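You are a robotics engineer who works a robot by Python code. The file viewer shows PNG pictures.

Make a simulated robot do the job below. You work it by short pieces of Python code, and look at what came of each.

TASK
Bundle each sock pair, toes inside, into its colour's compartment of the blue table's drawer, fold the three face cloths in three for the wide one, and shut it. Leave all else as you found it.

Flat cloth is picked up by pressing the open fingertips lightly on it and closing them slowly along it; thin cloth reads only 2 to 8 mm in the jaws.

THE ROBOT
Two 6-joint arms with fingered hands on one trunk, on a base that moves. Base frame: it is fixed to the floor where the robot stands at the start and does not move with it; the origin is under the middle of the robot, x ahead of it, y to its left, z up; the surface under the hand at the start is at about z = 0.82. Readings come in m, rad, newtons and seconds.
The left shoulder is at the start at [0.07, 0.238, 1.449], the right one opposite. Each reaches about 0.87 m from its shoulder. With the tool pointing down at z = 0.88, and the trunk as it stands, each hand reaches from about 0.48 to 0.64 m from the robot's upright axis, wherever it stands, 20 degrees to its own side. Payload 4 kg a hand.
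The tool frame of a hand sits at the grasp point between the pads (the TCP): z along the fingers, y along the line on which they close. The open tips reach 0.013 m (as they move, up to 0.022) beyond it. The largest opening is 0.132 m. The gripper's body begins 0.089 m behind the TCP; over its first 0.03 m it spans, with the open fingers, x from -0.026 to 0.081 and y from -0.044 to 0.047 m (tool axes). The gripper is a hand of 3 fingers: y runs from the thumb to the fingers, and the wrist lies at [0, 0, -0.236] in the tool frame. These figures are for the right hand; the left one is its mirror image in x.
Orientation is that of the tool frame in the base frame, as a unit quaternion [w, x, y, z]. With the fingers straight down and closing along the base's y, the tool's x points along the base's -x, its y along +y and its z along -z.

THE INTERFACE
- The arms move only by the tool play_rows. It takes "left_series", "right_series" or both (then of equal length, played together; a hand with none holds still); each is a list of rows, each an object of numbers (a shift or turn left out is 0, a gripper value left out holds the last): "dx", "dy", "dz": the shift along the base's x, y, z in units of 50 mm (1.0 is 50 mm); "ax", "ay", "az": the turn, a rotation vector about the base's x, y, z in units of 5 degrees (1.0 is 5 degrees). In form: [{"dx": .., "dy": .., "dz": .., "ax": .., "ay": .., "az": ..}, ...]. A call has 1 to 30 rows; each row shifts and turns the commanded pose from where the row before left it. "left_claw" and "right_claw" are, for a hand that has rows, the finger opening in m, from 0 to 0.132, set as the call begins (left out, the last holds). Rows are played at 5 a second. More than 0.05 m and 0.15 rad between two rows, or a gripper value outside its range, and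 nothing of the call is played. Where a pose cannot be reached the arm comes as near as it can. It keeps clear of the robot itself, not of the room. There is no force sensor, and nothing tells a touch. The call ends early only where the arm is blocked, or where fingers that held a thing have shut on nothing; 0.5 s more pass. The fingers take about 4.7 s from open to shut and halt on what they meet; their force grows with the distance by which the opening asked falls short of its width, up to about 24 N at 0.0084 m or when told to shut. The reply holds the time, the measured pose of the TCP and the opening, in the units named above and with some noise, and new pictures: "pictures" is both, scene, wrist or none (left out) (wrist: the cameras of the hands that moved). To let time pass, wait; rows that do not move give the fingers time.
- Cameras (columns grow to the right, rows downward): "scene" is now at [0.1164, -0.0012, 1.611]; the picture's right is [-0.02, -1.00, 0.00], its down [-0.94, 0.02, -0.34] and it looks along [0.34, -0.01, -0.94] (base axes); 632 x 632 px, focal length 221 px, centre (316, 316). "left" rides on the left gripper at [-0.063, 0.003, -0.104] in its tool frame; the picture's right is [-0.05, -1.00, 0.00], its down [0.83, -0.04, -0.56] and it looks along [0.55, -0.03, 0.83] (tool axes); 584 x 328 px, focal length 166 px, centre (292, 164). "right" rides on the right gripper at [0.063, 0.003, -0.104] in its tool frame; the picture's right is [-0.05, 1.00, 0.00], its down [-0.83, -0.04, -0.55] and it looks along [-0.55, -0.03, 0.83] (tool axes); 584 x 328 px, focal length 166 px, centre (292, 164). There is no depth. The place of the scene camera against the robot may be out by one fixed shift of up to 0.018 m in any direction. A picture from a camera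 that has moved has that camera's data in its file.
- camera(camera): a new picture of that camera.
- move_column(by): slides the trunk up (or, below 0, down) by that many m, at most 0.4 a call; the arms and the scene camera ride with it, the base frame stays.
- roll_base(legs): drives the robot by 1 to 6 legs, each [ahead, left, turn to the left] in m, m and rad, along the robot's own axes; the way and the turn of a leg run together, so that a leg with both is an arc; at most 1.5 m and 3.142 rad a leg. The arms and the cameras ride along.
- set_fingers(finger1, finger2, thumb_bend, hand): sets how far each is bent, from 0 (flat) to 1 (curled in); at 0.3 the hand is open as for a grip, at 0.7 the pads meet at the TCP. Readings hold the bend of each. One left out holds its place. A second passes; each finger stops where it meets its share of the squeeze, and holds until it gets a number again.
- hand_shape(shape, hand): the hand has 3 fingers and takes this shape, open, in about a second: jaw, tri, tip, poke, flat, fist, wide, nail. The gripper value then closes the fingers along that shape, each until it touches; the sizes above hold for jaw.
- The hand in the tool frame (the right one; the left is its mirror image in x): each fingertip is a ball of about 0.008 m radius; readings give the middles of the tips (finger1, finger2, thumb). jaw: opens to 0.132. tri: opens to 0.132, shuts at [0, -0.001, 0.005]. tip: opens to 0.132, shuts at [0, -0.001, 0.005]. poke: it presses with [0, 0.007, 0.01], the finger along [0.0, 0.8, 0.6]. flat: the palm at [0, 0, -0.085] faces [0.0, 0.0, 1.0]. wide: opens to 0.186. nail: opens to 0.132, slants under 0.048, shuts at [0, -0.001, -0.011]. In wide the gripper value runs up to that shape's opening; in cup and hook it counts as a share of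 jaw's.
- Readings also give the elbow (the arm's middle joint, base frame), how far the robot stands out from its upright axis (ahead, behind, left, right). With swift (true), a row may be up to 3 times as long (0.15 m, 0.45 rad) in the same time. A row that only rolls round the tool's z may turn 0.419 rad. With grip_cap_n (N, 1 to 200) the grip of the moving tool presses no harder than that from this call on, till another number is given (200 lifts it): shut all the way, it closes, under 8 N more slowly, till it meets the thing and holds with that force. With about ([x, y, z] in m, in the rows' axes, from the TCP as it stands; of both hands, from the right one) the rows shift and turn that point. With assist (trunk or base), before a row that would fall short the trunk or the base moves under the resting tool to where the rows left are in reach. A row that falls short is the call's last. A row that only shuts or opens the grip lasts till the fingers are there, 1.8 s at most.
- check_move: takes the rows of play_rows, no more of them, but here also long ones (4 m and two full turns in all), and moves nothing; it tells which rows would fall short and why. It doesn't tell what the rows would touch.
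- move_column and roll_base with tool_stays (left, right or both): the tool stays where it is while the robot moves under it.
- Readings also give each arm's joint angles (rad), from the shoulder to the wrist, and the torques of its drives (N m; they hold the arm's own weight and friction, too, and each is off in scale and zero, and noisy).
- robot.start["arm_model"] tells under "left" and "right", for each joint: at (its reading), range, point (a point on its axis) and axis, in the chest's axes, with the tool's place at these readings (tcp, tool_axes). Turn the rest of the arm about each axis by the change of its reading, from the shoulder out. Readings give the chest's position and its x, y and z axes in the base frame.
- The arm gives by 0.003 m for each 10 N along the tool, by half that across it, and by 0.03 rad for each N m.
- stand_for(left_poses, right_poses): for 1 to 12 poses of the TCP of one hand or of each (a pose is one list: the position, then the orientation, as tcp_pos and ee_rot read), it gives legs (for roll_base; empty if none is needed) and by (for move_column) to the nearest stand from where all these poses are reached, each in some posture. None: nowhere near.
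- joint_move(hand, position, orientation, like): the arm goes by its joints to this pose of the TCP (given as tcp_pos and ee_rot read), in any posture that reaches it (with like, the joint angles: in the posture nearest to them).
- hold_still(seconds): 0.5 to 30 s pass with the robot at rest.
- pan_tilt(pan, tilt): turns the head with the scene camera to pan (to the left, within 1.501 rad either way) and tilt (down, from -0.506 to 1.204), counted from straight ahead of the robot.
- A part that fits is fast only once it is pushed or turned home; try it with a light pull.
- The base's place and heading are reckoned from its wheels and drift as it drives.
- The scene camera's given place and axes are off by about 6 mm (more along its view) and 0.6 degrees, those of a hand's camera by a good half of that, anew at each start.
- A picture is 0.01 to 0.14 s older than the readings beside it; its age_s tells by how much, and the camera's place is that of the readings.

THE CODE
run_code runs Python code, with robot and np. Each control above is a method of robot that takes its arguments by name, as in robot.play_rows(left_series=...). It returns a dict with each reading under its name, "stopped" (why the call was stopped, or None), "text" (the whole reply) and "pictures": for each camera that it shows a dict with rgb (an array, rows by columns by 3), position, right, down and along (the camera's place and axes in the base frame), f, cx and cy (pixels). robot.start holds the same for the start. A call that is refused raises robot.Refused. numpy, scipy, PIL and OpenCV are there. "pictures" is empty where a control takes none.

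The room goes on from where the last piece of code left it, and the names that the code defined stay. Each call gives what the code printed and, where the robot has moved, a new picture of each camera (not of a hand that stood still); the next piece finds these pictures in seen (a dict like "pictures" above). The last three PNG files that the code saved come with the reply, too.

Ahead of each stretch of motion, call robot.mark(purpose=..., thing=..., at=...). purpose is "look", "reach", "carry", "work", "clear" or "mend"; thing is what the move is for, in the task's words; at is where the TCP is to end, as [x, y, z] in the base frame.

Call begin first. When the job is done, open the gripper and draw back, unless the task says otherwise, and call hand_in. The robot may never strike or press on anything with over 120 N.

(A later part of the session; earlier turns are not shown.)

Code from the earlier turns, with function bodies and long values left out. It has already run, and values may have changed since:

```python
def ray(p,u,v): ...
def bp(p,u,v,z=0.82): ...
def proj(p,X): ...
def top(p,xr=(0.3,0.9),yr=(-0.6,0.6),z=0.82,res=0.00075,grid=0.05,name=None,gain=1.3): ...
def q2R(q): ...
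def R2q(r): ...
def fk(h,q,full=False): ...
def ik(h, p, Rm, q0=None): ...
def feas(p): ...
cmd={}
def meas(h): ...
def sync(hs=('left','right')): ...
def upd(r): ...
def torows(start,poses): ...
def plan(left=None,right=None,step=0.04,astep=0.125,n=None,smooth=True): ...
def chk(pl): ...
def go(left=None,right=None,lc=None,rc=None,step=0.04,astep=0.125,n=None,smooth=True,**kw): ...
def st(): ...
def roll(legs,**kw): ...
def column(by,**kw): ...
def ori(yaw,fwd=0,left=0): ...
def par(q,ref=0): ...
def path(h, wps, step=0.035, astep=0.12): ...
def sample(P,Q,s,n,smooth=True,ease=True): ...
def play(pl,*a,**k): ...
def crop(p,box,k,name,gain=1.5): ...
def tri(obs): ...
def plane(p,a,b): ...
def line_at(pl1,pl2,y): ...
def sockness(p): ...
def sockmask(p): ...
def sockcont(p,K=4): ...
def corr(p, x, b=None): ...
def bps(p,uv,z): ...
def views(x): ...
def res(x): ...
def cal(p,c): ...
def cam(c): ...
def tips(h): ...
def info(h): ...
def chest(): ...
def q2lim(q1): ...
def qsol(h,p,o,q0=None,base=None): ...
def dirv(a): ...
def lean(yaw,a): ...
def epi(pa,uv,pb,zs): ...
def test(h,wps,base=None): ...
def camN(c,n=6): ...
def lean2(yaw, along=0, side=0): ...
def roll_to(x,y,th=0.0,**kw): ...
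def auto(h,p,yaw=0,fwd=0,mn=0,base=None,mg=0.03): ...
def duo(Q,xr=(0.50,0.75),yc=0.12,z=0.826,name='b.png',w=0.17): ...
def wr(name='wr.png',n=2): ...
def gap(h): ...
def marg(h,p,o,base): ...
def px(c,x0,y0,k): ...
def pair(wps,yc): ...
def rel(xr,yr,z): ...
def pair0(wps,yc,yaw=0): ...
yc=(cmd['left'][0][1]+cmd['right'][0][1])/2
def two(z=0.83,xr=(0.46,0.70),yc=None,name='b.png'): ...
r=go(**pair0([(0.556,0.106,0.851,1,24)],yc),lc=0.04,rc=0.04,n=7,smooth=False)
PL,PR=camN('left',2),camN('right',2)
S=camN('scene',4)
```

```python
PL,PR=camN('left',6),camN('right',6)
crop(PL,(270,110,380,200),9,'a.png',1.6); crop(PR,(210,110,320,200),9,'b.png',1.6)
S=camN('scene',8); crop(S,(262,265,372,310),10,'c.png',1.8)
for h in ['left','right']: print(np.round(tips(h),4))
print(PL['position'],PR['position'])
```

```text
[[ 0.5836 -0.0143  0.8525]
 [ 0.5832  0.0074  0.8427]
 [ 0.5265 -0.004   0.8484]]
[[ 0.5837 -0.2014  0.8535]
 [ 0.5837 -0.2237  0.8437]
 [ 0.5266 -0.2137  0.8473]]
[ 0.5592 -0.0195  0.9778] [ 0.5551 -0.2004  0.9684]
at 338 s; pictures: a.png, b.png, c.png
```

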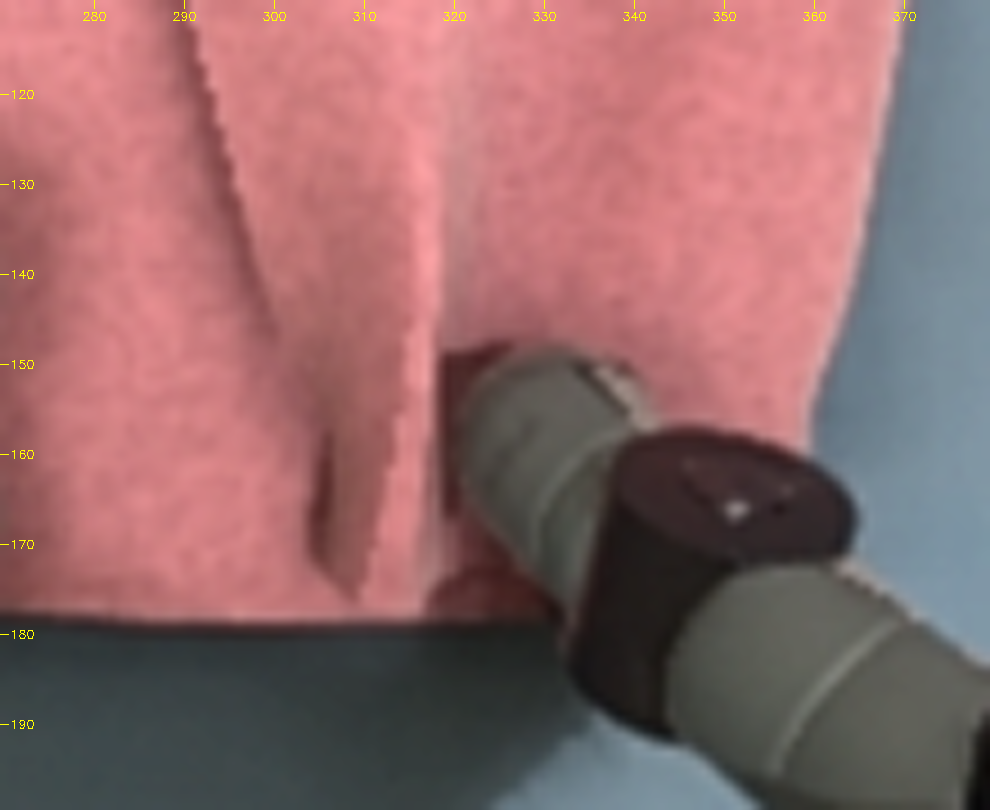

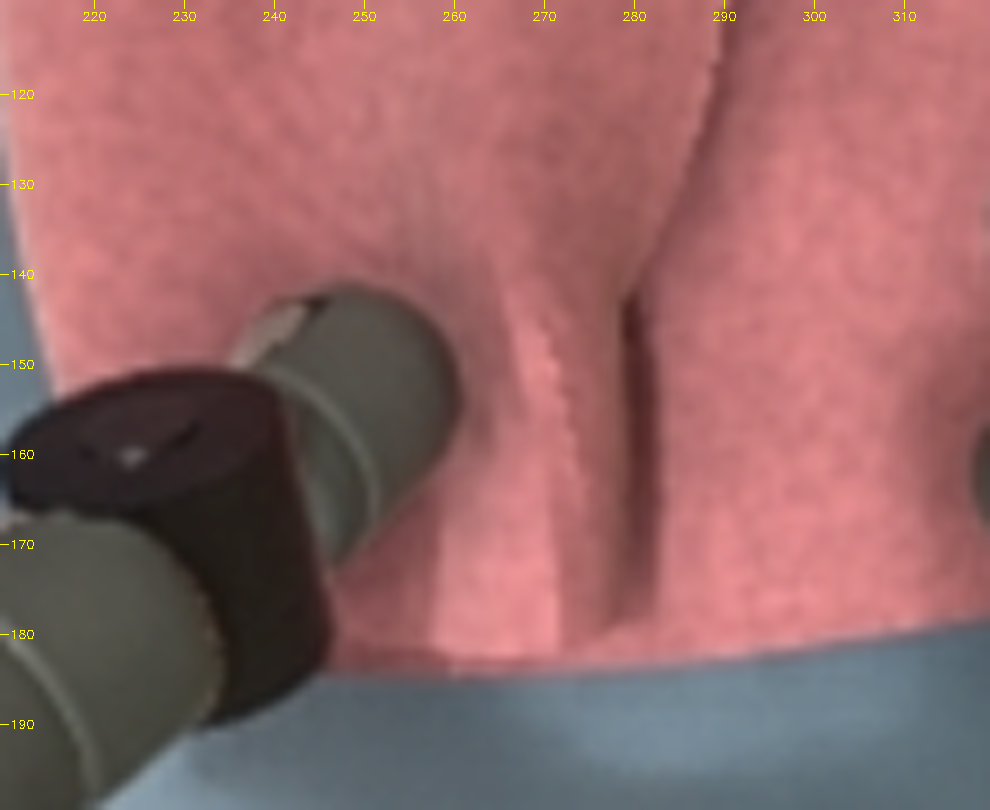

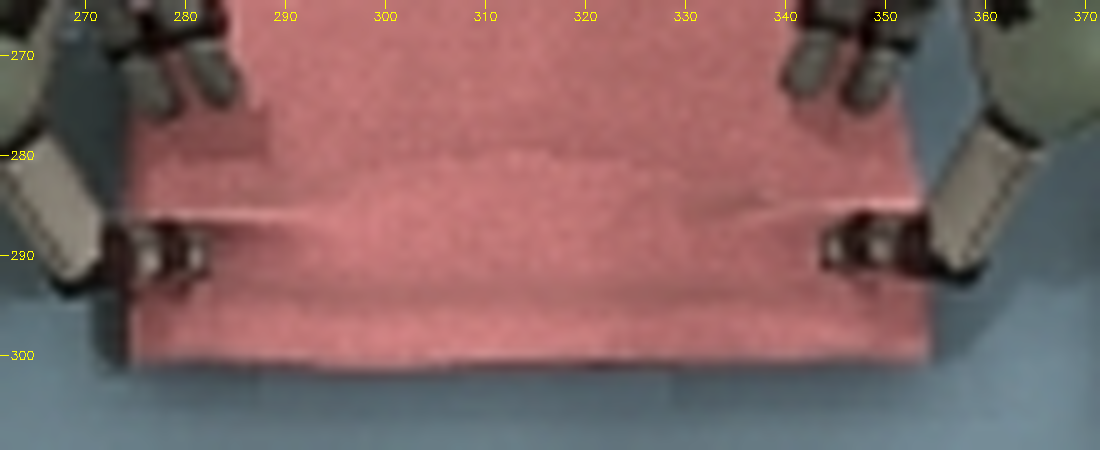

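```python
robot.mark(purpose='mend',thing='pink face cloth: flatten the corners of the first flap',at=[0.55,0.0,0.875])
Lw=[((0.536,0.000,0.847),(0,2,-24))]; Rw=[((0.536,-0.219,0.847),(0,2,24))]
print(marg('left',*Lw[0],None),marg('right',*Rw[0],None))
r=go(left=Lw,right=Rw,lc=0,rc=0,n=7,smooth=False)
print(r['stopped'],gap('left'),gap('right')); st()
PL,PR=camN('left',2),camN('right',2)
two(0.83,(0.46,0.70),yc)
```

```text
(0.038, 1.81, -1.82, 0.0) (0.048, 1.81, -1.82, 0.0)
None [0.0189 0.0179] [0.013  0.0153]
left tcp [ 0.5359 -0.0002  0.8475] err mm [-0.1 -0.2  0.5] rot err 0.002 w 0.0 q [0.044, -0.126, 0.0, 1.827, 0.304, -1.82, 0.086]
right tcp [ 0.5353 -0.2191  0.8477] err mm [-0.7 -0.1  0.7] rot err 0.007 w 0.0 q [0.04, -0.112, 0.0, 1.833, 0.318, -1.82, 0.084]
base [0.0998, -0.1082, 0.002] chest [0.1044, -0.108, 1.3162] t 339.5
at 340 s; pictures: scene, right, left, b.png
```

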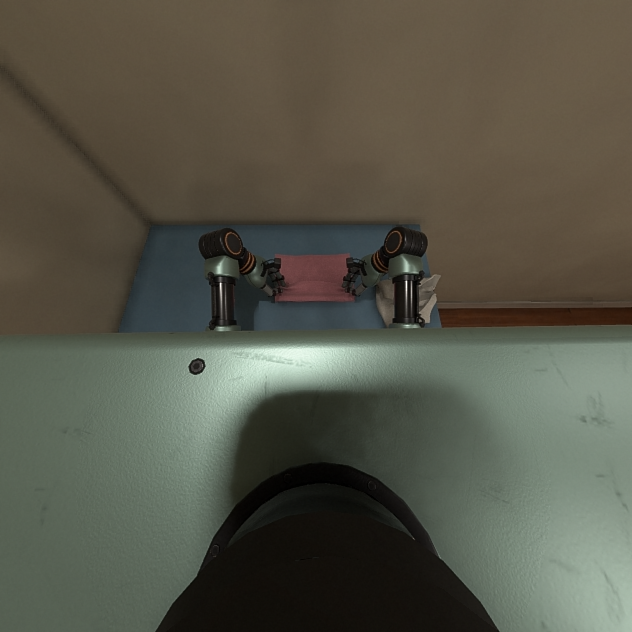

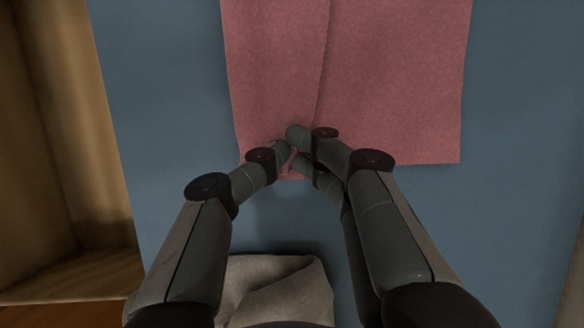

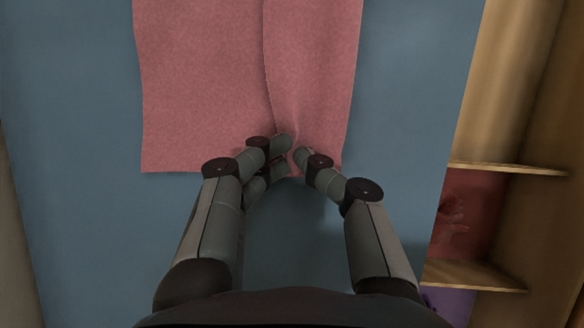

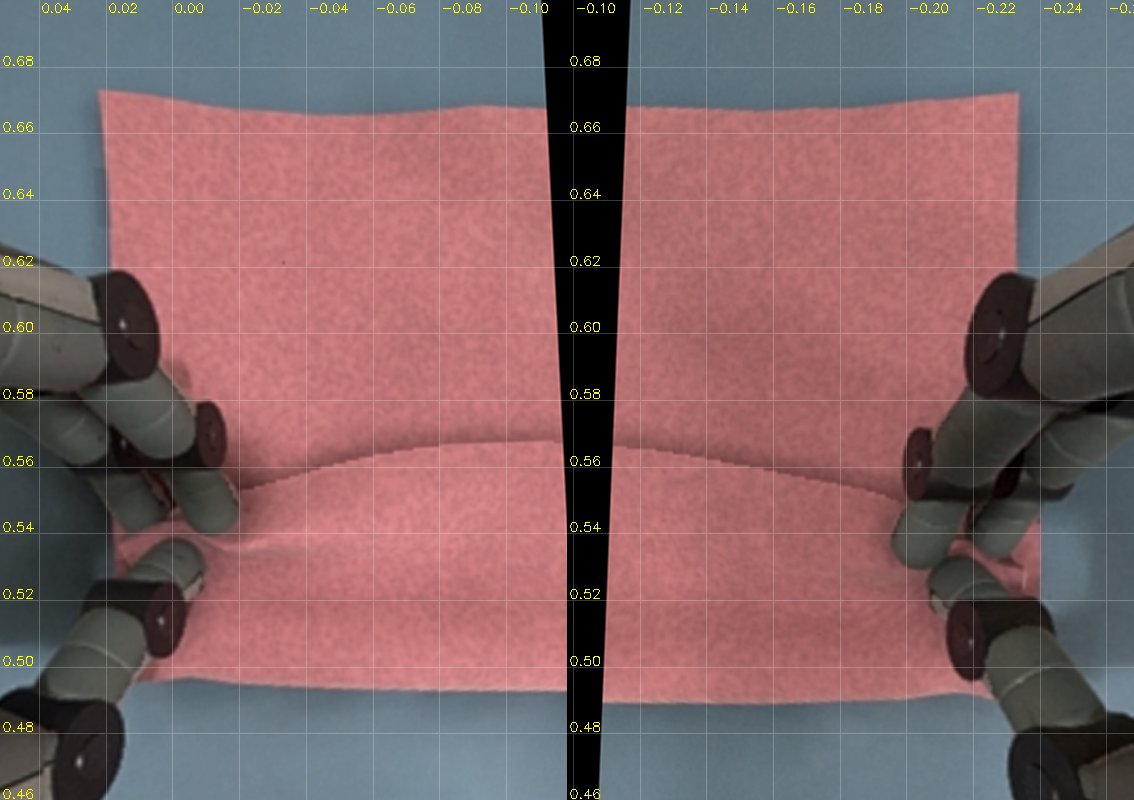

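```python
Lw=[((0.545,0.000,0.874),(0,12,-29))]; Rw=[((0.545,-0.218,0.874),(0,12,29))]
print(marg('left',*Lw[0],None),marg('right',*Rw[0],None))
r=go(left=Lw,right=Rw,n=4)
print(r['stopped'],gap('left'),gap('right'))
PL,PR=camN('left',1),camN('right',1)
two(0.83,(0.46,0.70),yc,'a.png')
Lw=[((0.570,0.001,0.879),(0,10,-27))]; Rw=[((0.570,-0.217,0.879),(0,10,27))]
r=go(left=Lw,right=Rw,lc=0.04,rc=0.04,n=7,smooth=False)
print(r['stopped'],gap('left'),gap('right')); st()
PL,PR=camN('left',2),camN('right',2)
two(0.83,(0.46,0.70),yc)
```

```text
(0.087, 1.95, -1.69, 0.0) (0.097, 1.95, -1.69, 0.0)
None [0.0033 0.012 ] [-0.0019  0.0113]
None [0.0561 0.057 ] [0.0595 0.0584]
left tcp [0.57   0.0012 0.8797] err mm [0.  0.2 0.7] rot err 0.007 w 0.0403 q [0.068, -0.084, 0.0, 1.878, 0.398, -1.744, 0.11]
right tcp [ 0.5693 -0.2169  0.8796] err mm [-0.7  0.1  0.6] rot err 0.006 w 0.041 q [0.066, -0.089, 0.0, 1.883, 0.384, -1.747, 0.103]
base [0.0998, -0.1082, 0.002] chest [0.1044, -0.1079, 1.3162] t 342.8
at 343 s; pictures: scene, right, left, a.png, b.png
```

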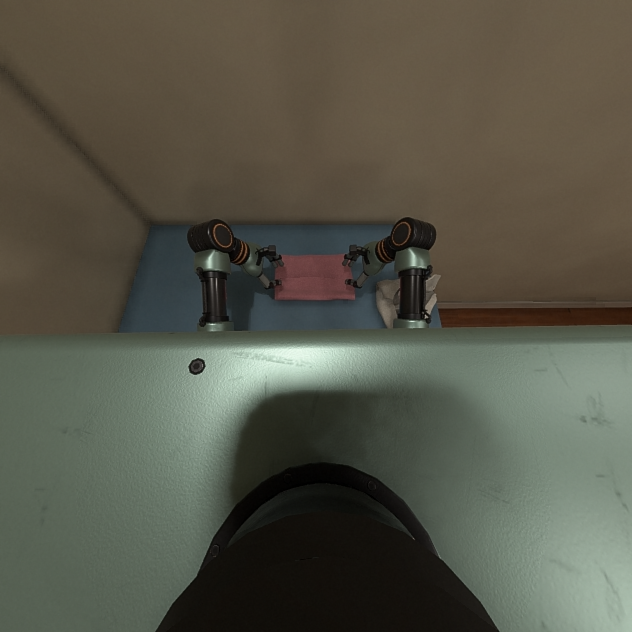

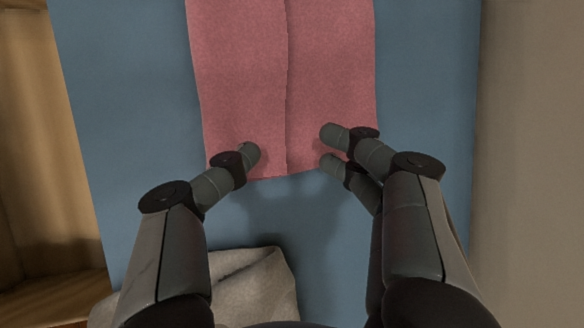

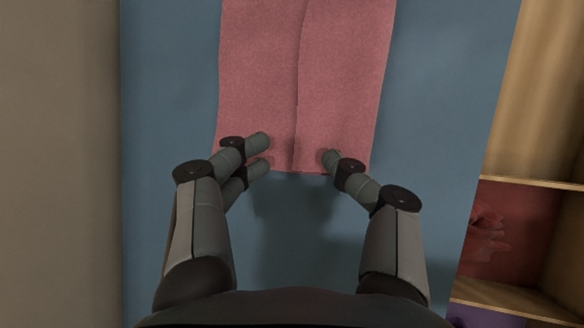

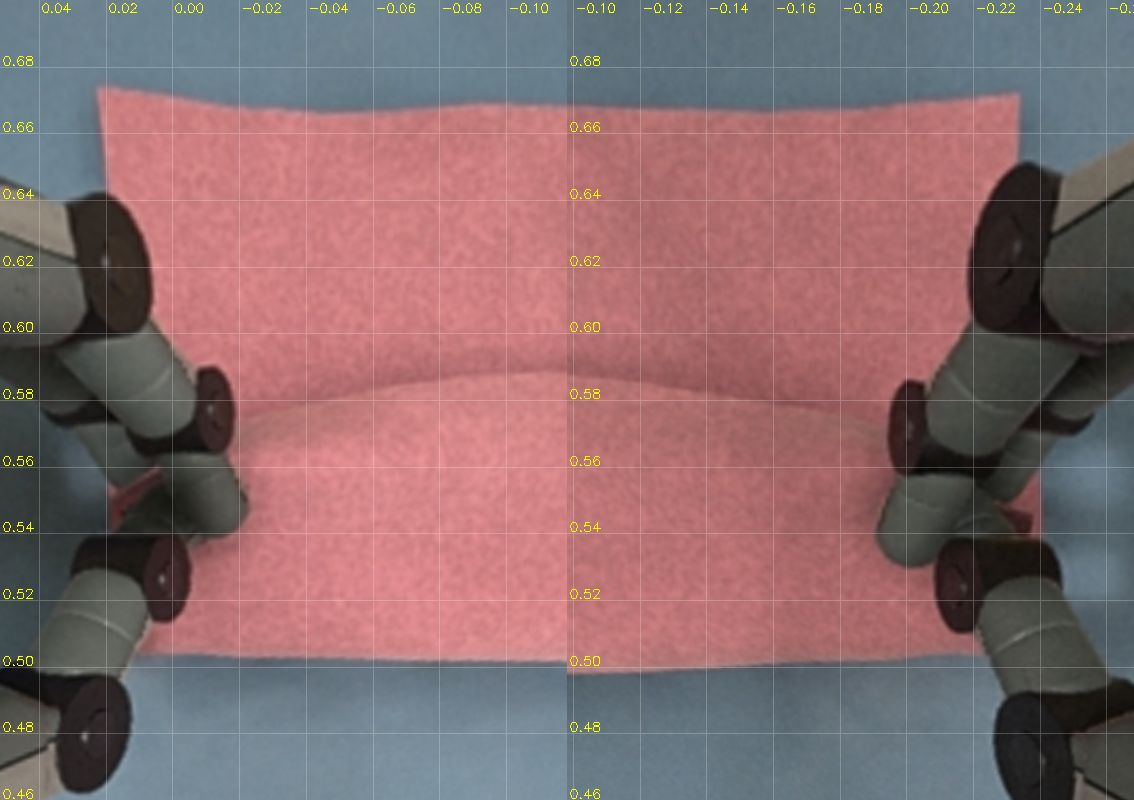

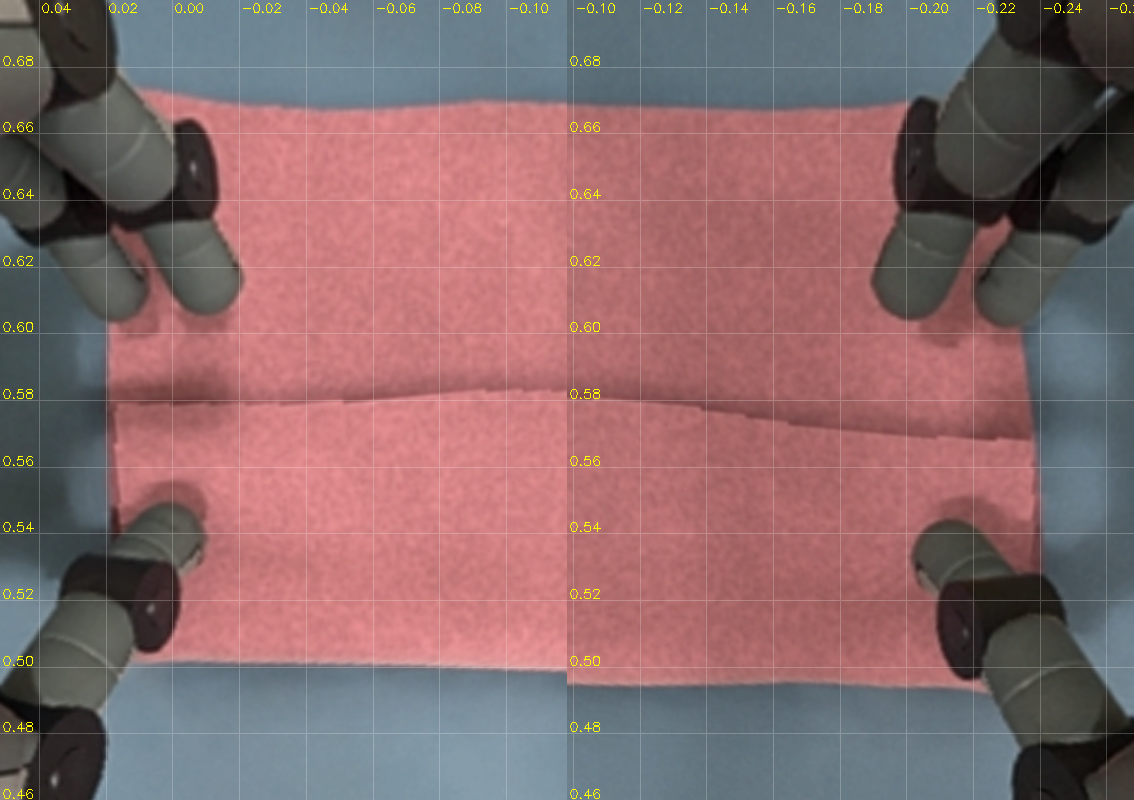

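```python
robot.mark(purpose='reach',thing='pink face cloth, far corners',at=[0.644,0.003,0.834])
r=roll_to(0.052,-0.106,0.0,tool_stays='both')
print(r['stopped']); st()
Lw=[((0.640,0.002,0.862),(0,0,-6))]; Rw=[((0.640,-0.214,0.862),(0,0,6))]
print(marg('left',*Lw[0],None),marg('right',*Rw[0],None))
r=go(left=Lw,right=Rw)
print(r['stopped']); st()
PL,PR=camN('left',3),camN('right',3)
two(0.825,(0.48,0.72),yc)
```

```text
None
left tcp [0.5688 0.0008 0.8787] err mm [0. 0. 0.] rot err 0.0 w 0.0403 q [0.209, -0.072, 0.0, 1.702, 0.405, -1.705, 0.108]
right tcp [ 0.5689 -0.2179  0.8793] err mm [0. 0. 0.] rot err 0.0 w 0.041 q [0.211, -0.066, 0.0, 1.703, 0.401, -1.71, 0.105]
base [0.0548, -0.107, -0.001] chest [0.0564, -0.1066, 1.3162] t 344.6
(0.031, 1.12, -1.72, 0.0) (0.031, 1.11, -1.72, 0.0)
None
left tcp [0.6395 0.0025 0.8617] err mm [-0.5  0.5 -0.3] rot err 0.003 w 0.0403 q [0.586, -0.22, 0.0, 1.154, -0.08, -1.731, 0.108]
right tcp [ 0.6402 -0.2133  0.8628] err mm [0.2 0.7 0.8] rot err 0.004 w 0.041 q [0.597, -0.222, 0.0, 1.138, -0.079, -1.733, 0.112]
base [0.0549, -0.1069, 0.001] chest [0.0576, -0.1062, 1.3161] t 346.0
at 346 s; pictures: scene, right, left, b.png
```

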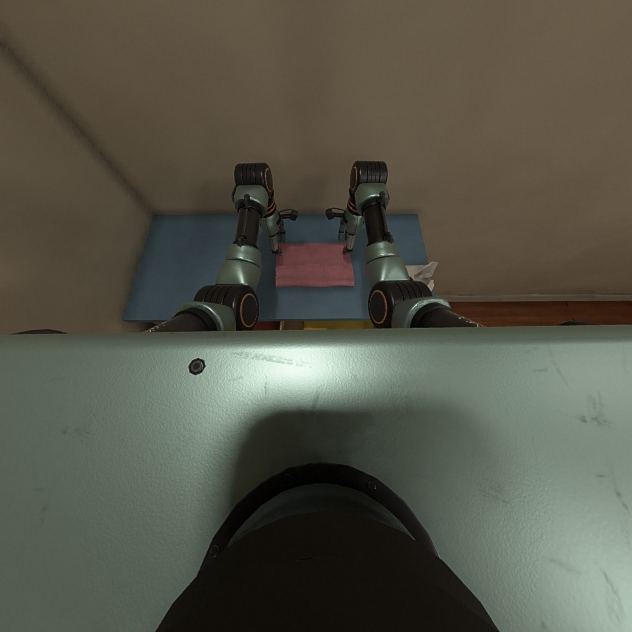

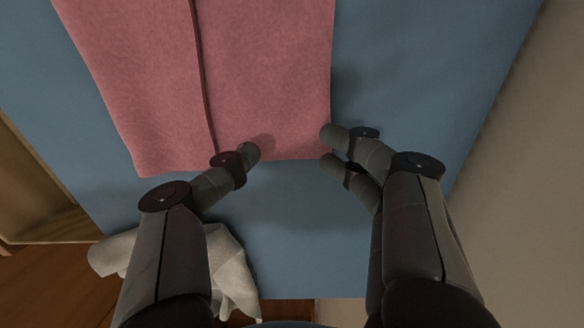

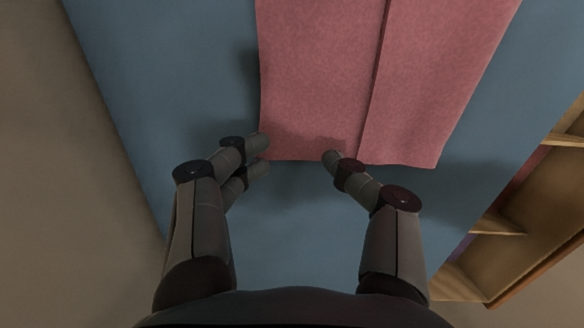

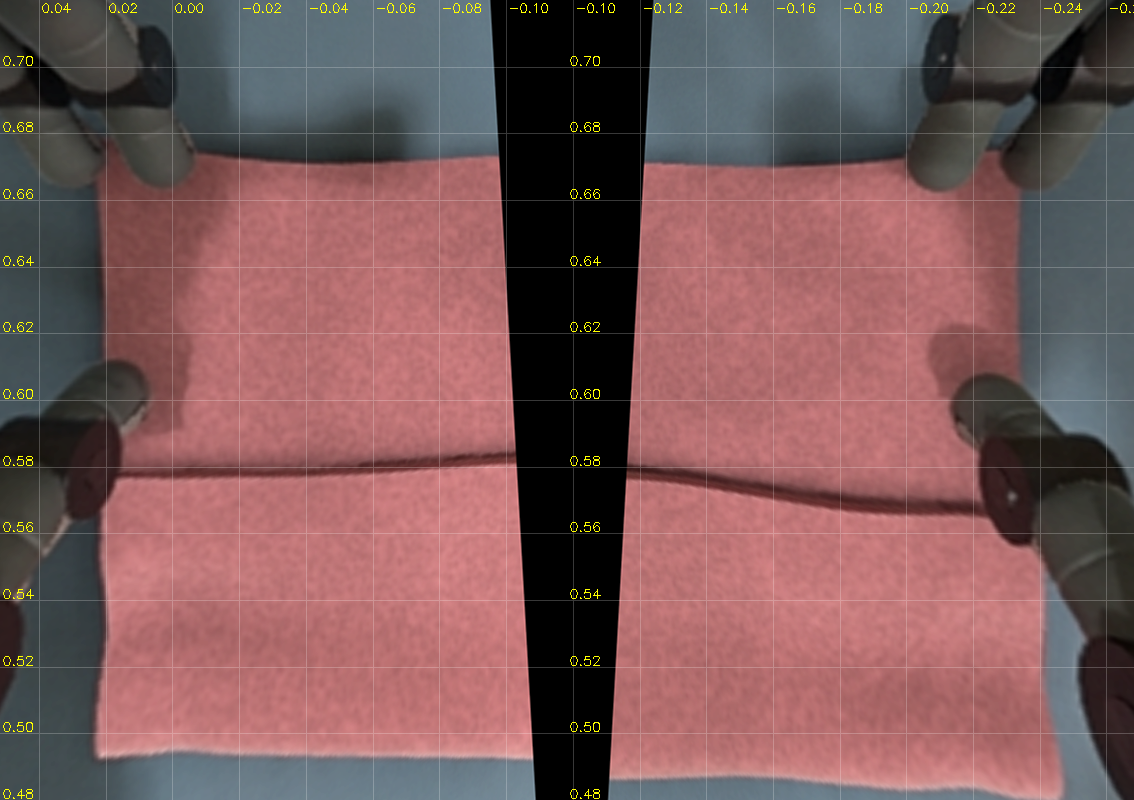

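```python
Lw=[((0.6425,0.003,0.8338),(-1,0,-3.5))]; Rw=[((0.6405,-0.2145,0.8338),(1,0,3.5))]
print(marg('left',*Lw[0],None),marg('right',*Rw[0],None))
r=go(left=Lw,right=Rw,n=4)
print(r['stopped']); st()
for h in ['left','right']: print(np.round(tips(h),4))
PL,PR=wr('a.png',n=1)
Lw=[((0.631,0.003,0.8338),(-1,0,-4.5))]; Rw=[((0.629,-0.2145,0.8338),(1,0,4.5))]
print(marg('left',*Lw[0],None),marg('right',*Rw[0],None))
r=go(left=Lw,right=Rw,lc=0,rc=0,n=7,smooth=False)
print(r['stopped'],gap('left'),gap('right')); st()
PL,PR=wr(n=2)
```

```text
(0.031, 1.01, -1.63, 0.0) (0.021, 1.02, -1.63, 0.0)
None
left tcp [0.6431 0.0032 0.8364] err mm [0.6 0.2 2.6] rot err 0.007 w 0.0407 q [0.606, -0.223, 0.0, 1.038, -0.119, -1.641, 0.101]
right tcp [ 0.6405 -0.2135  0.8364] err mm [0.  1.  2.6] rot err 0.006 w 0.041 q [0.599, -0.234, 0.0, 1.045, -0.136, -1.644, 0.099]
base [0.0549, -0.1069, 0.001] chest [0.0558, -0.1061, 1.3164] t 347.3
[[ 0.6702 -0.0094  0.8323]
 [ 0.6715  0.0147  0.8305]
 [ 0.6143  0.0031  0.8321]]
[[ 0.669  -0.2008  0.8322]
 [ 0.6684 -0.225   0.8304]
 [ 0.6115 -0.2141  0.8326]]
(0.02, 1.08, -1.65, 0.0) (0.008, 1.09, -1.66, 0.0)
None [0.0194 0.0219] [0.0214 0.0223]
left tcp [0.6321 0.0029 0.8373] err mm [ 1.1 -0.1  3.5] rot err 0.007 w 0.0 q [0.56, -0.225, 0.0, 1.112, -0.106, -1.67, 0.089]
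right tcp [ 0.6297 -0.2135  0.8373] err mm [0.7 1.  3.5] rot err 0.009 w 0.0008 q [0.552, -0.236, 0.0, 1.124, -0.126, -1.672, 0.087]
base [0.0549, -0.1069, 0.001] chest [0.0555, -0.106, 1.3163] t 349.2
at 349 s; pictures: scene, right, left, a.png, wr.png
```

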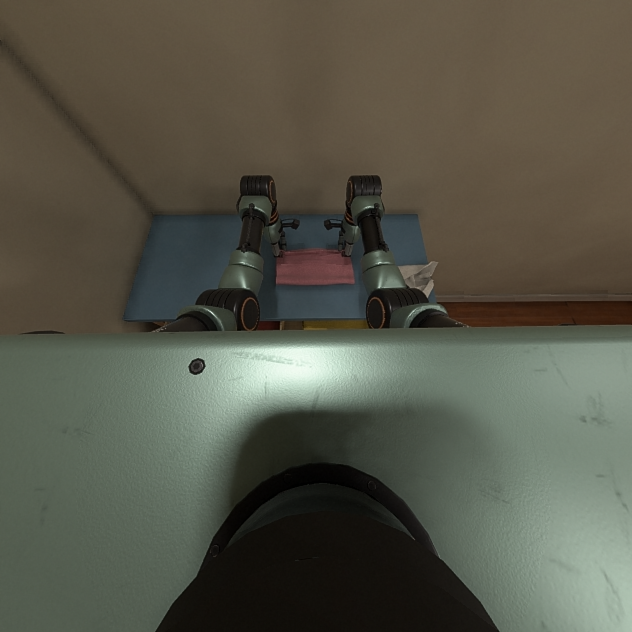

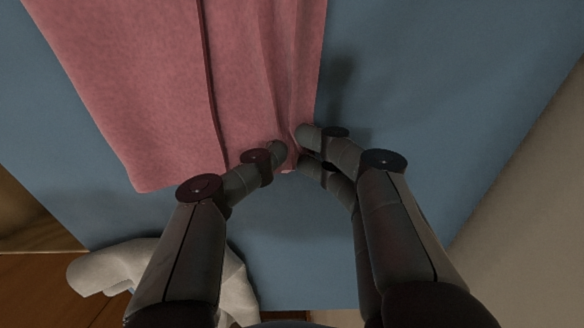

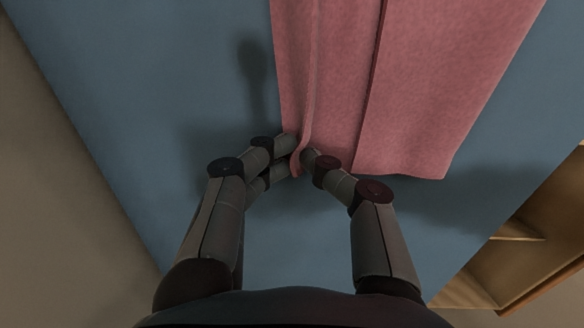

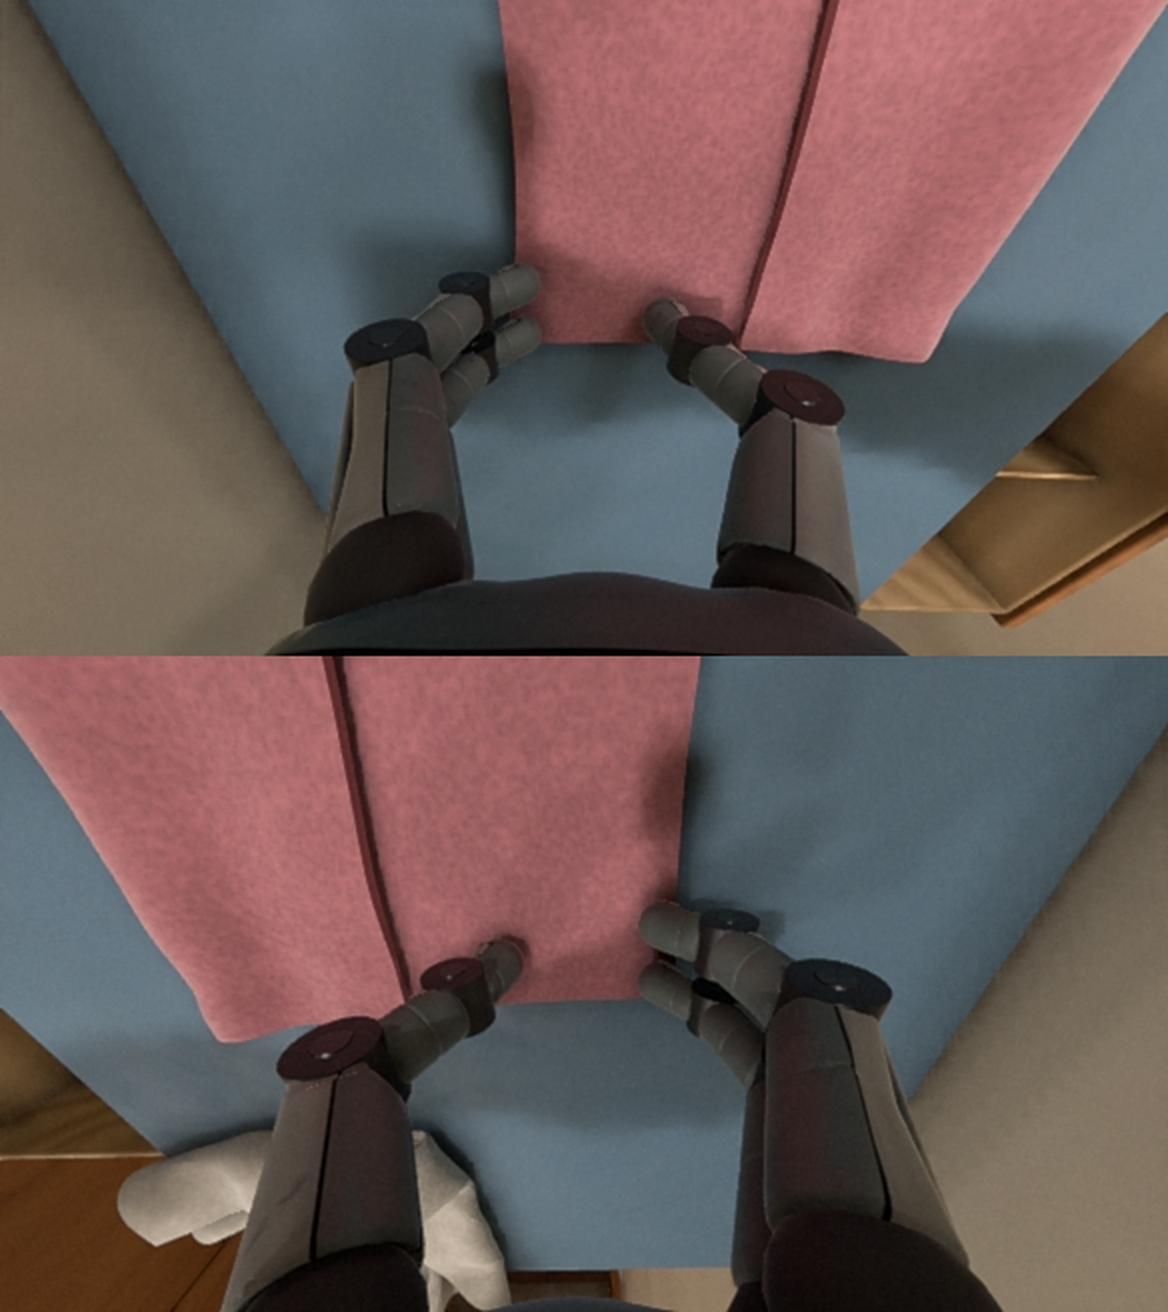

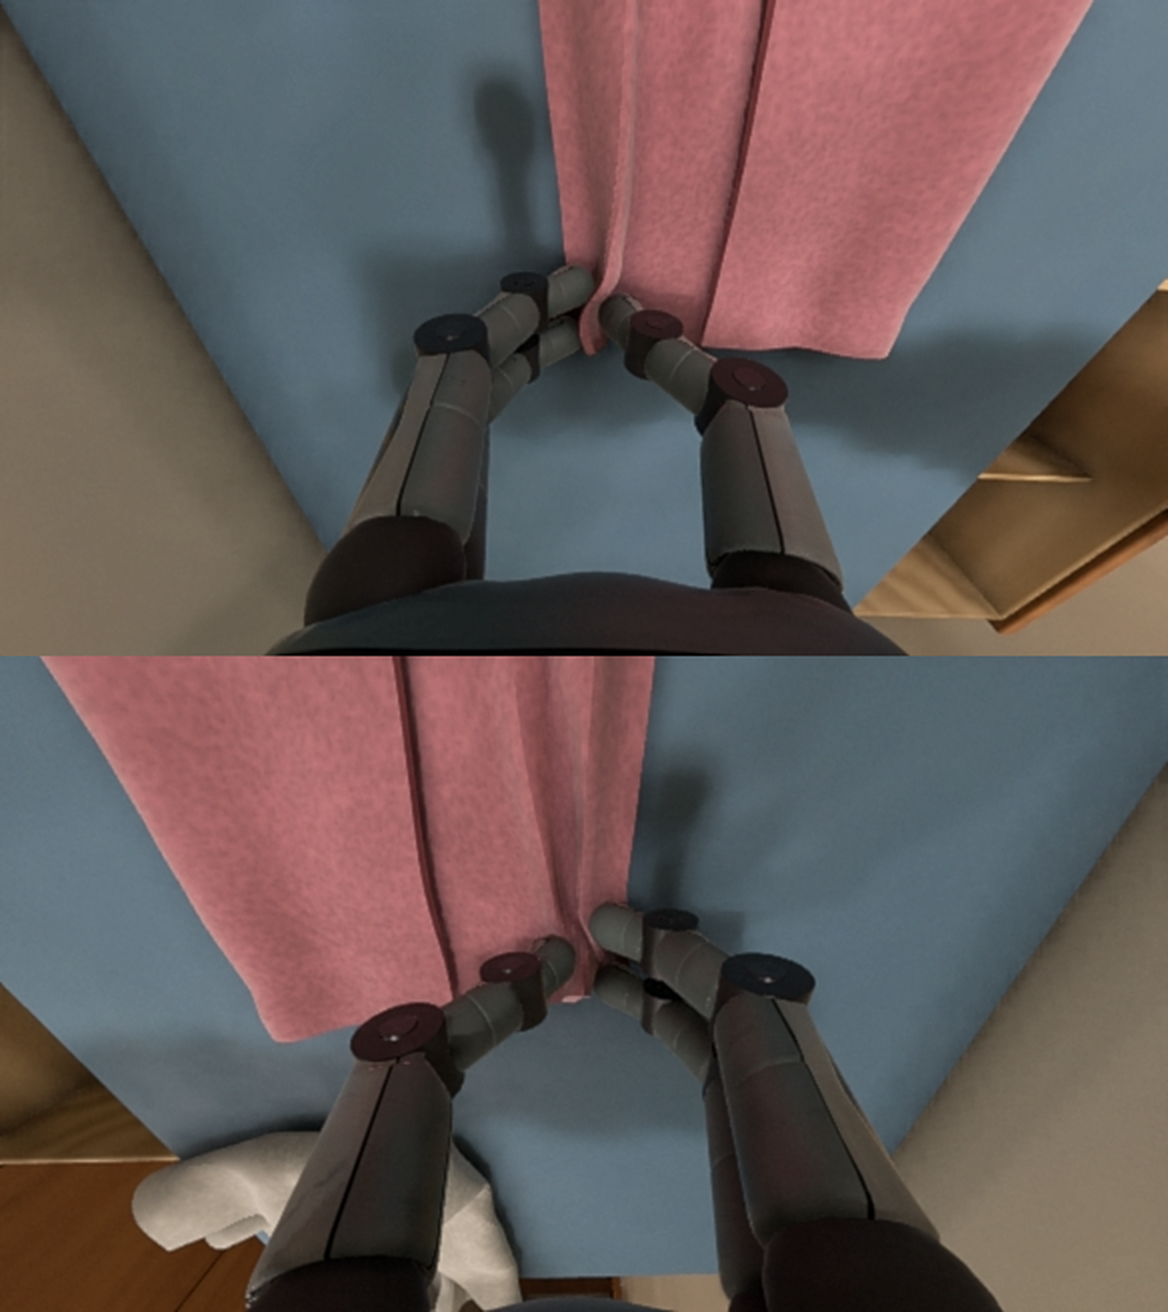

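```python
yc=-0.1057
arc=[(0.628,0.855,8),(0.608,0.872,20),(0.582,0.873,30),(0.558,0.865,37),(0.545,0.860,38)]
Lw=[];Rw=[]
for x,z,f in arc:
    a=auto('left',(x,yc+0.1075,z),0,f); b_=auto('right',(x-0.003,yc-0.1075,z),0,f)
    i=max(abs(a[1][2]),abs(b_[1][2]))
    Lw.append((a[0],(0,f,-i))); Rw.append((b_[0],(0,f,i))); print(x,z,f,i)
for x,z,f in [(0.50,0.86,36),(0.47,0.862,30),(0.47,0.862,22)]:
    print(auto('left',(x,yc+0.1075,z),0,f))
print(chk(plan(left=Lw,right=Rw,step=0.015)))
```

```text
0.628 0.855 8 16.0
0.608 0.872 20 24.0
0.582 0.873 30 26.0
0.558 0.865 37 28.0
0.545 0.86 38 28.0
(array([0.5   , 0.0018, 0.86  ]), (0, 36, np.float64(-29.0)))
(array([0.47  , 0.0018, 0.862 ]), (0, 30, np.float64(-29.0)))
(array([0.47  , 0.0018, 0.862 ]), (0, 22, np.float64(-28.0)))
True
at 349 s; pictures: scene
```

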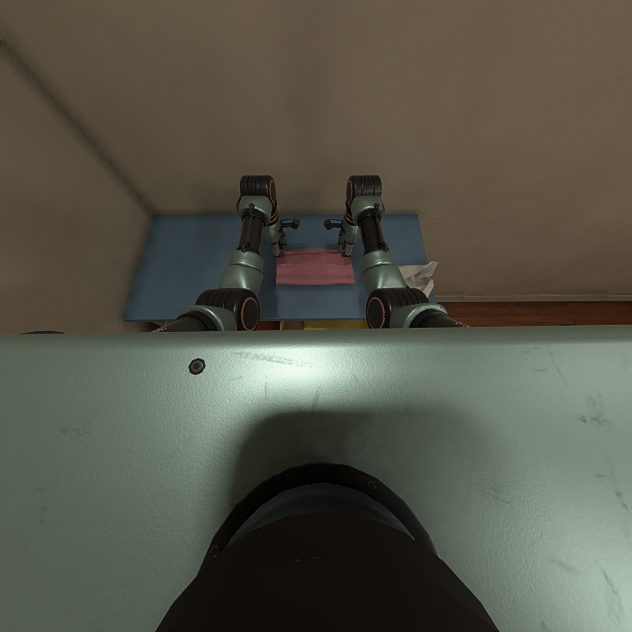

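```python
robot.mark(purpose='work',thing='pink face cloth: fold the second third',at=[0.545,0.002,0.86])
r=go(left=Lw,right=Rw,step=0.015)
print(r['stopped'],gap('left'),gap('right')); st()
for h in ['left','right']: print(np.round(tips(h),4))
PL,PR=wr(n=2)
S=camN('scene',4); top(S,(0.42,0.72),(-0.32,0.11),0.835,0.0004,0.05,'top.png',1.3)
```

```text
None [0.0161 0.0166] [0.017  0.0176]
left tcp [0.5448 0.0017 0.8601] err mm [-0.2 -0.1  0.1] rot err 0.002 w 0.0 q [-0.206, -0.115, 0.0, 1.944, 0.426, -1.101, -0.129]
right tcp [ 0.5418 -0.2122  0.8602] err mm [-0.2  1.   0.2] rot err 0.004 w 0.0011 q [-0.213, -0.126, 0.0, 1.951, 0.421, -1.107, -0.138]
base [0.0549, -0.1069, 0.001] chest [0.0551, -0.1062, 1.3162] t 351.7
[[ 0.5509 -0.0111  0.864 ]
 [ 0.5541  0.0112  0.8548]
 [ 0.5387 -0.0025  0.8509]]
[[ 0.5499 -0.2008  0.8673]
 [ 0.5543 -0.2218  0.8571]
 [ 0.5367 -0.2097  0.854 ]]
at 352 s; pictures: scene, right, left, wr.png, top.png
```

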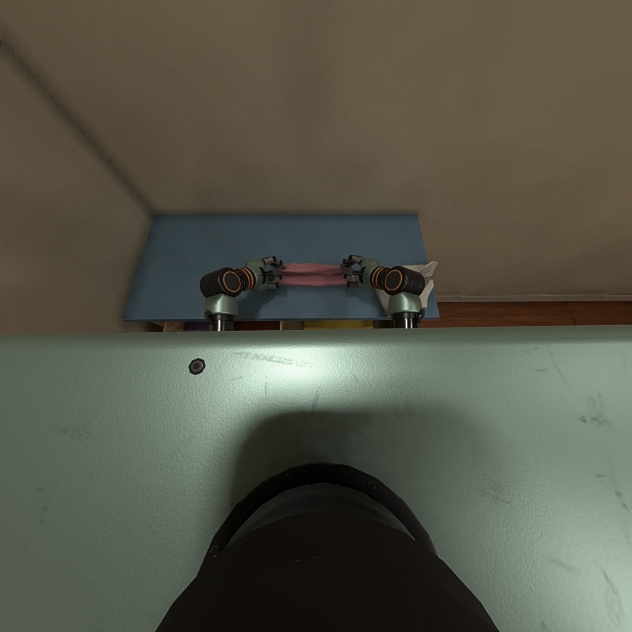

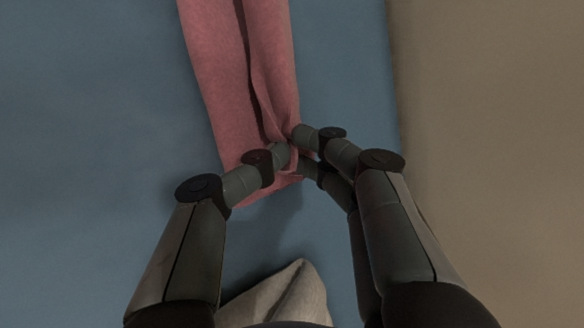

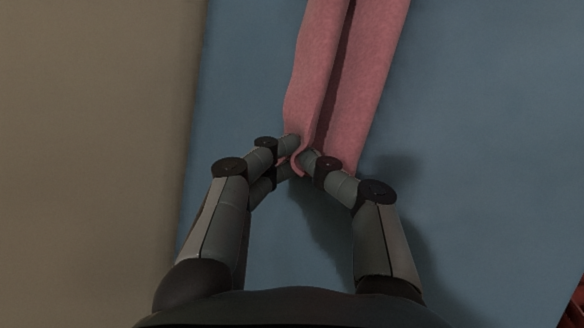

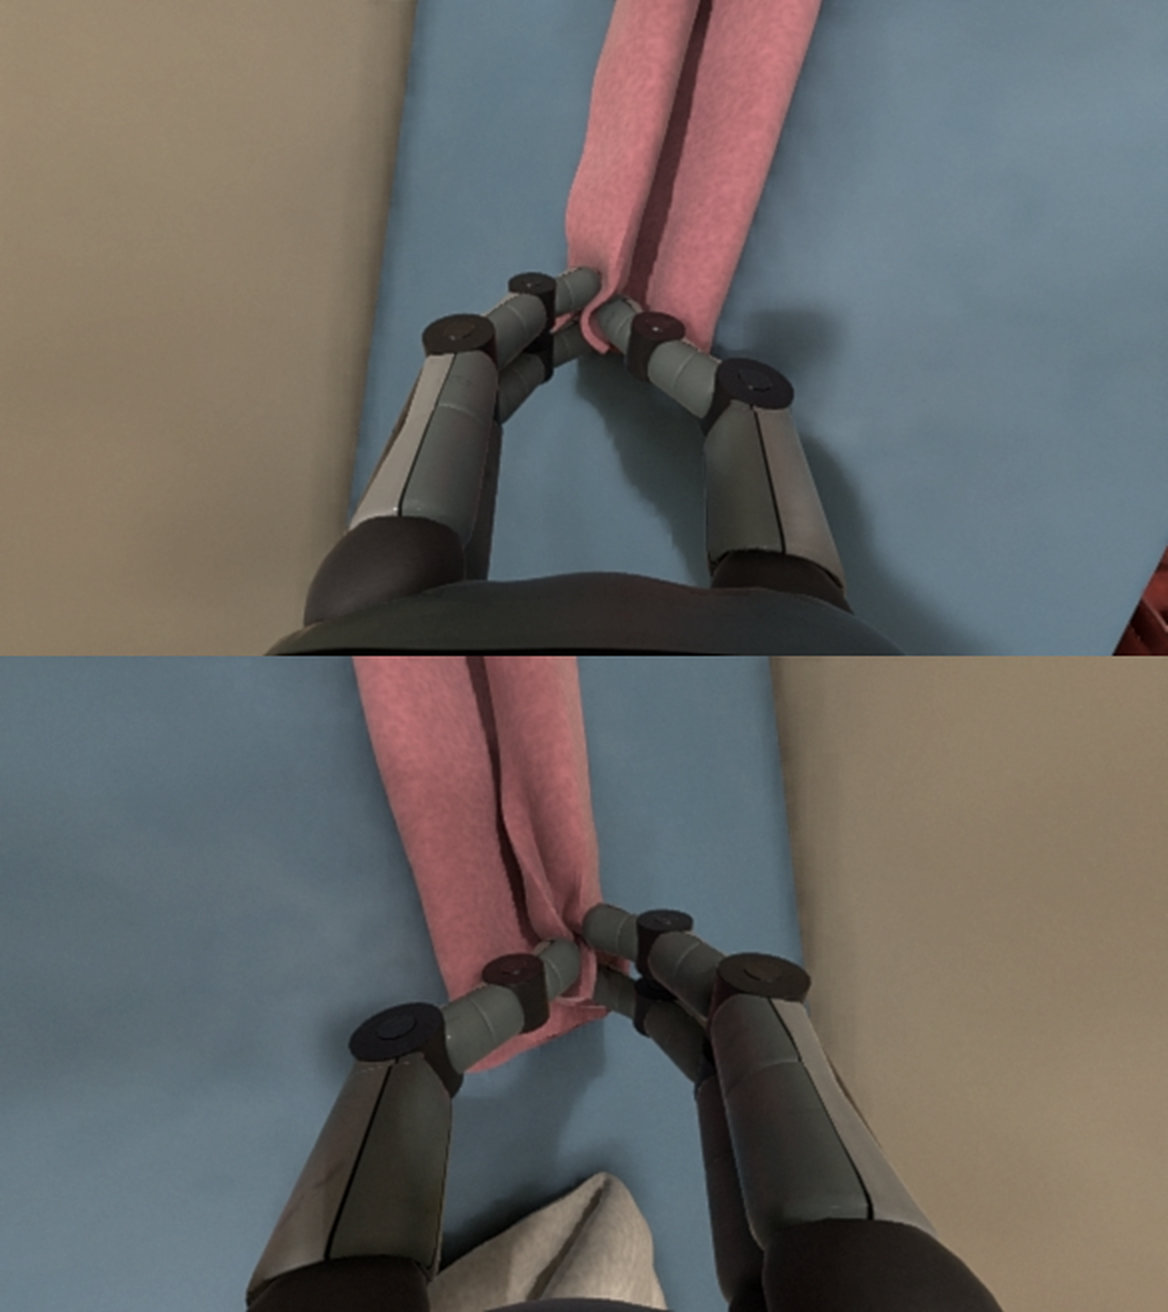

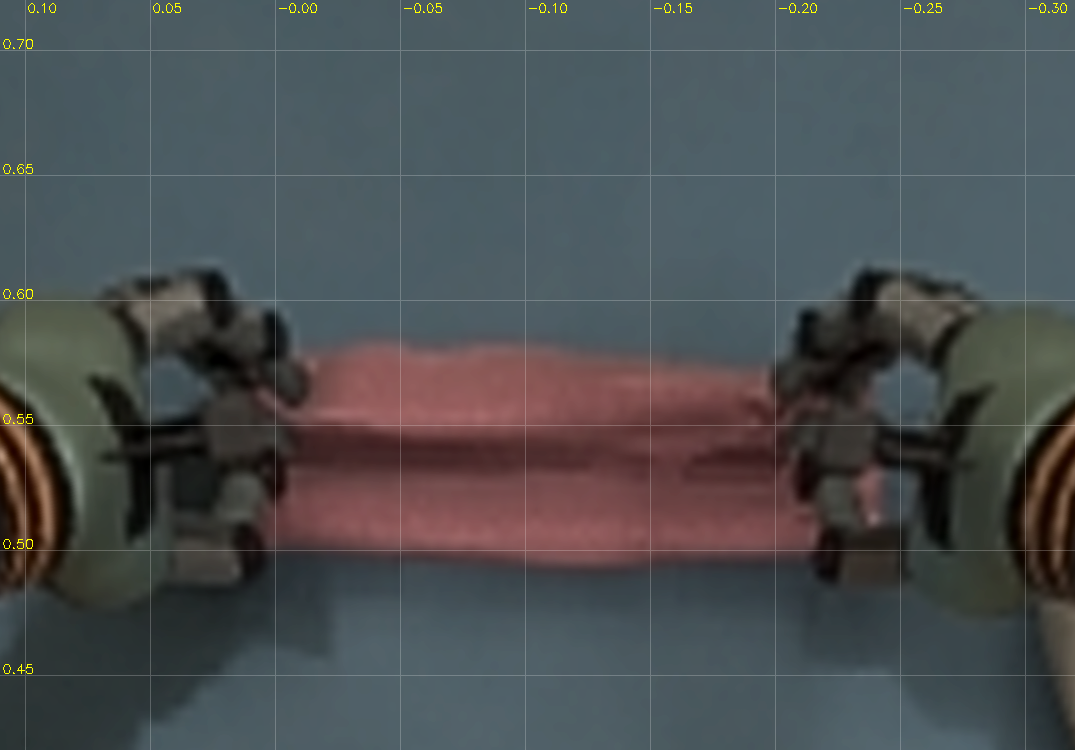

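```python
Lw=[((0.541,0.002,0.862),(0,36,-28)),((0.515,0.002,0.862),(0,30,-29)),((0.478,0.002,0.862),(0,22,-28.5))]
Rw=[((p[0]-0.003,-0.213,p[2]),(0,o[1],-o[2])) for p,o in Lw]
pl=plan(left=Lw,right=Rw,n=9,smooth=False)
print(type(pl), pl.keys() if hasattr(pl,'keys') else len(pl))
for k in pl: print(k, pl[k] if not isinstance(pl[k],list) else np.round([[w.get(a,0) for a in ['dx','dy','dz','ax','ay','az']] for w in pl[k]],2))
```

```text
<class 'dict'> dict_keys(['left', 'right'])
Traceback (most recent call last):
  File "code142", line 5, in <module>
    for k in pl: print(k, pl[k] if not isinstance(pl[k],list) else np.round([[w.get(a,0) for a in ['dx','dy','dz','ax','ay','az']] for w in pl[k]],2))
                                                                              ^^^^^
AttributeError: 'tuple' object has no attribute 'get'
at 352 s; pictures: none, as the robot has not moved
```

```python
print(len(pl['left']), pl['left'][0], cmd['left'][0])
pl=plan(left=Lw,right=Rw,n=8,smooth=False)
for h in pl:
    p0,q0=cmd[h]
    pl[h]=[(p0+np.array([-0.0005,0,0.0007]),q0),(p0+np.array([-0.001,0,0.0014]),q0)]+list(pl[h])
print([np.round(p[0],3).tolist() for p in pl['left']])
r=play(pl,0.034,0.034)
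print(r['stopped'],gap('left'),gap('right')); st()
PL,PR=wr(n=2)
S=camN('scene',4); top(S,(0.42,0.72),(-0.32,0.11),0.835,0.0004,0.05,'top.png',1.3)
```

```text
9 (array([0.543 , 0.0019, 0.861 ]), Rotation.from_matrix(array([[ 0.1493,  0.8027,  0.5774],
                            [ 0.887 ,  0.1493, -0.437 ],
                            [-0.437 ,  0.5774, -0.6897]]))) [0.545  0.0018 0.86  ]
[[0.545, 0.002, 0.861], [0.544, 0.002, 0.861], [0.543, 0.002, 0.861], [0.535, 0.002, 0.862], [0.525, 0.002, 0.862], [0.515, 0.002, 0.862], [0.505, 0.002, 0.862], [0.494, 0.002, 0.862], [0.483, 0.002, 0.862], [0.478, 0.002, 0.862]]
None [0.0517 0.0516] [0.0518 0.0518]
left tcp [0.478  0.0025 0.8621] err mm [0.  0.5 0.1] rot err 0.003 w 0.0346 q [-0.232, -0.098, 0.0, 2.072, 0.408, -1.454, -0.007]
right tcp [ 0.475  -0.2122  0.862 ] err mm [0.  0.8 0. ] rot err 0.004 w 0.0357 q [-0.237, -0.115, 0.0, 2.079, 0.391, -1.463, -0.014]
base [0.0549, -0.1069, 0.001] chest [0.0547, -0.106, 1.3162] t 354.8
at 355 s; pictures: scene, right, left, wr.png, top.png
```

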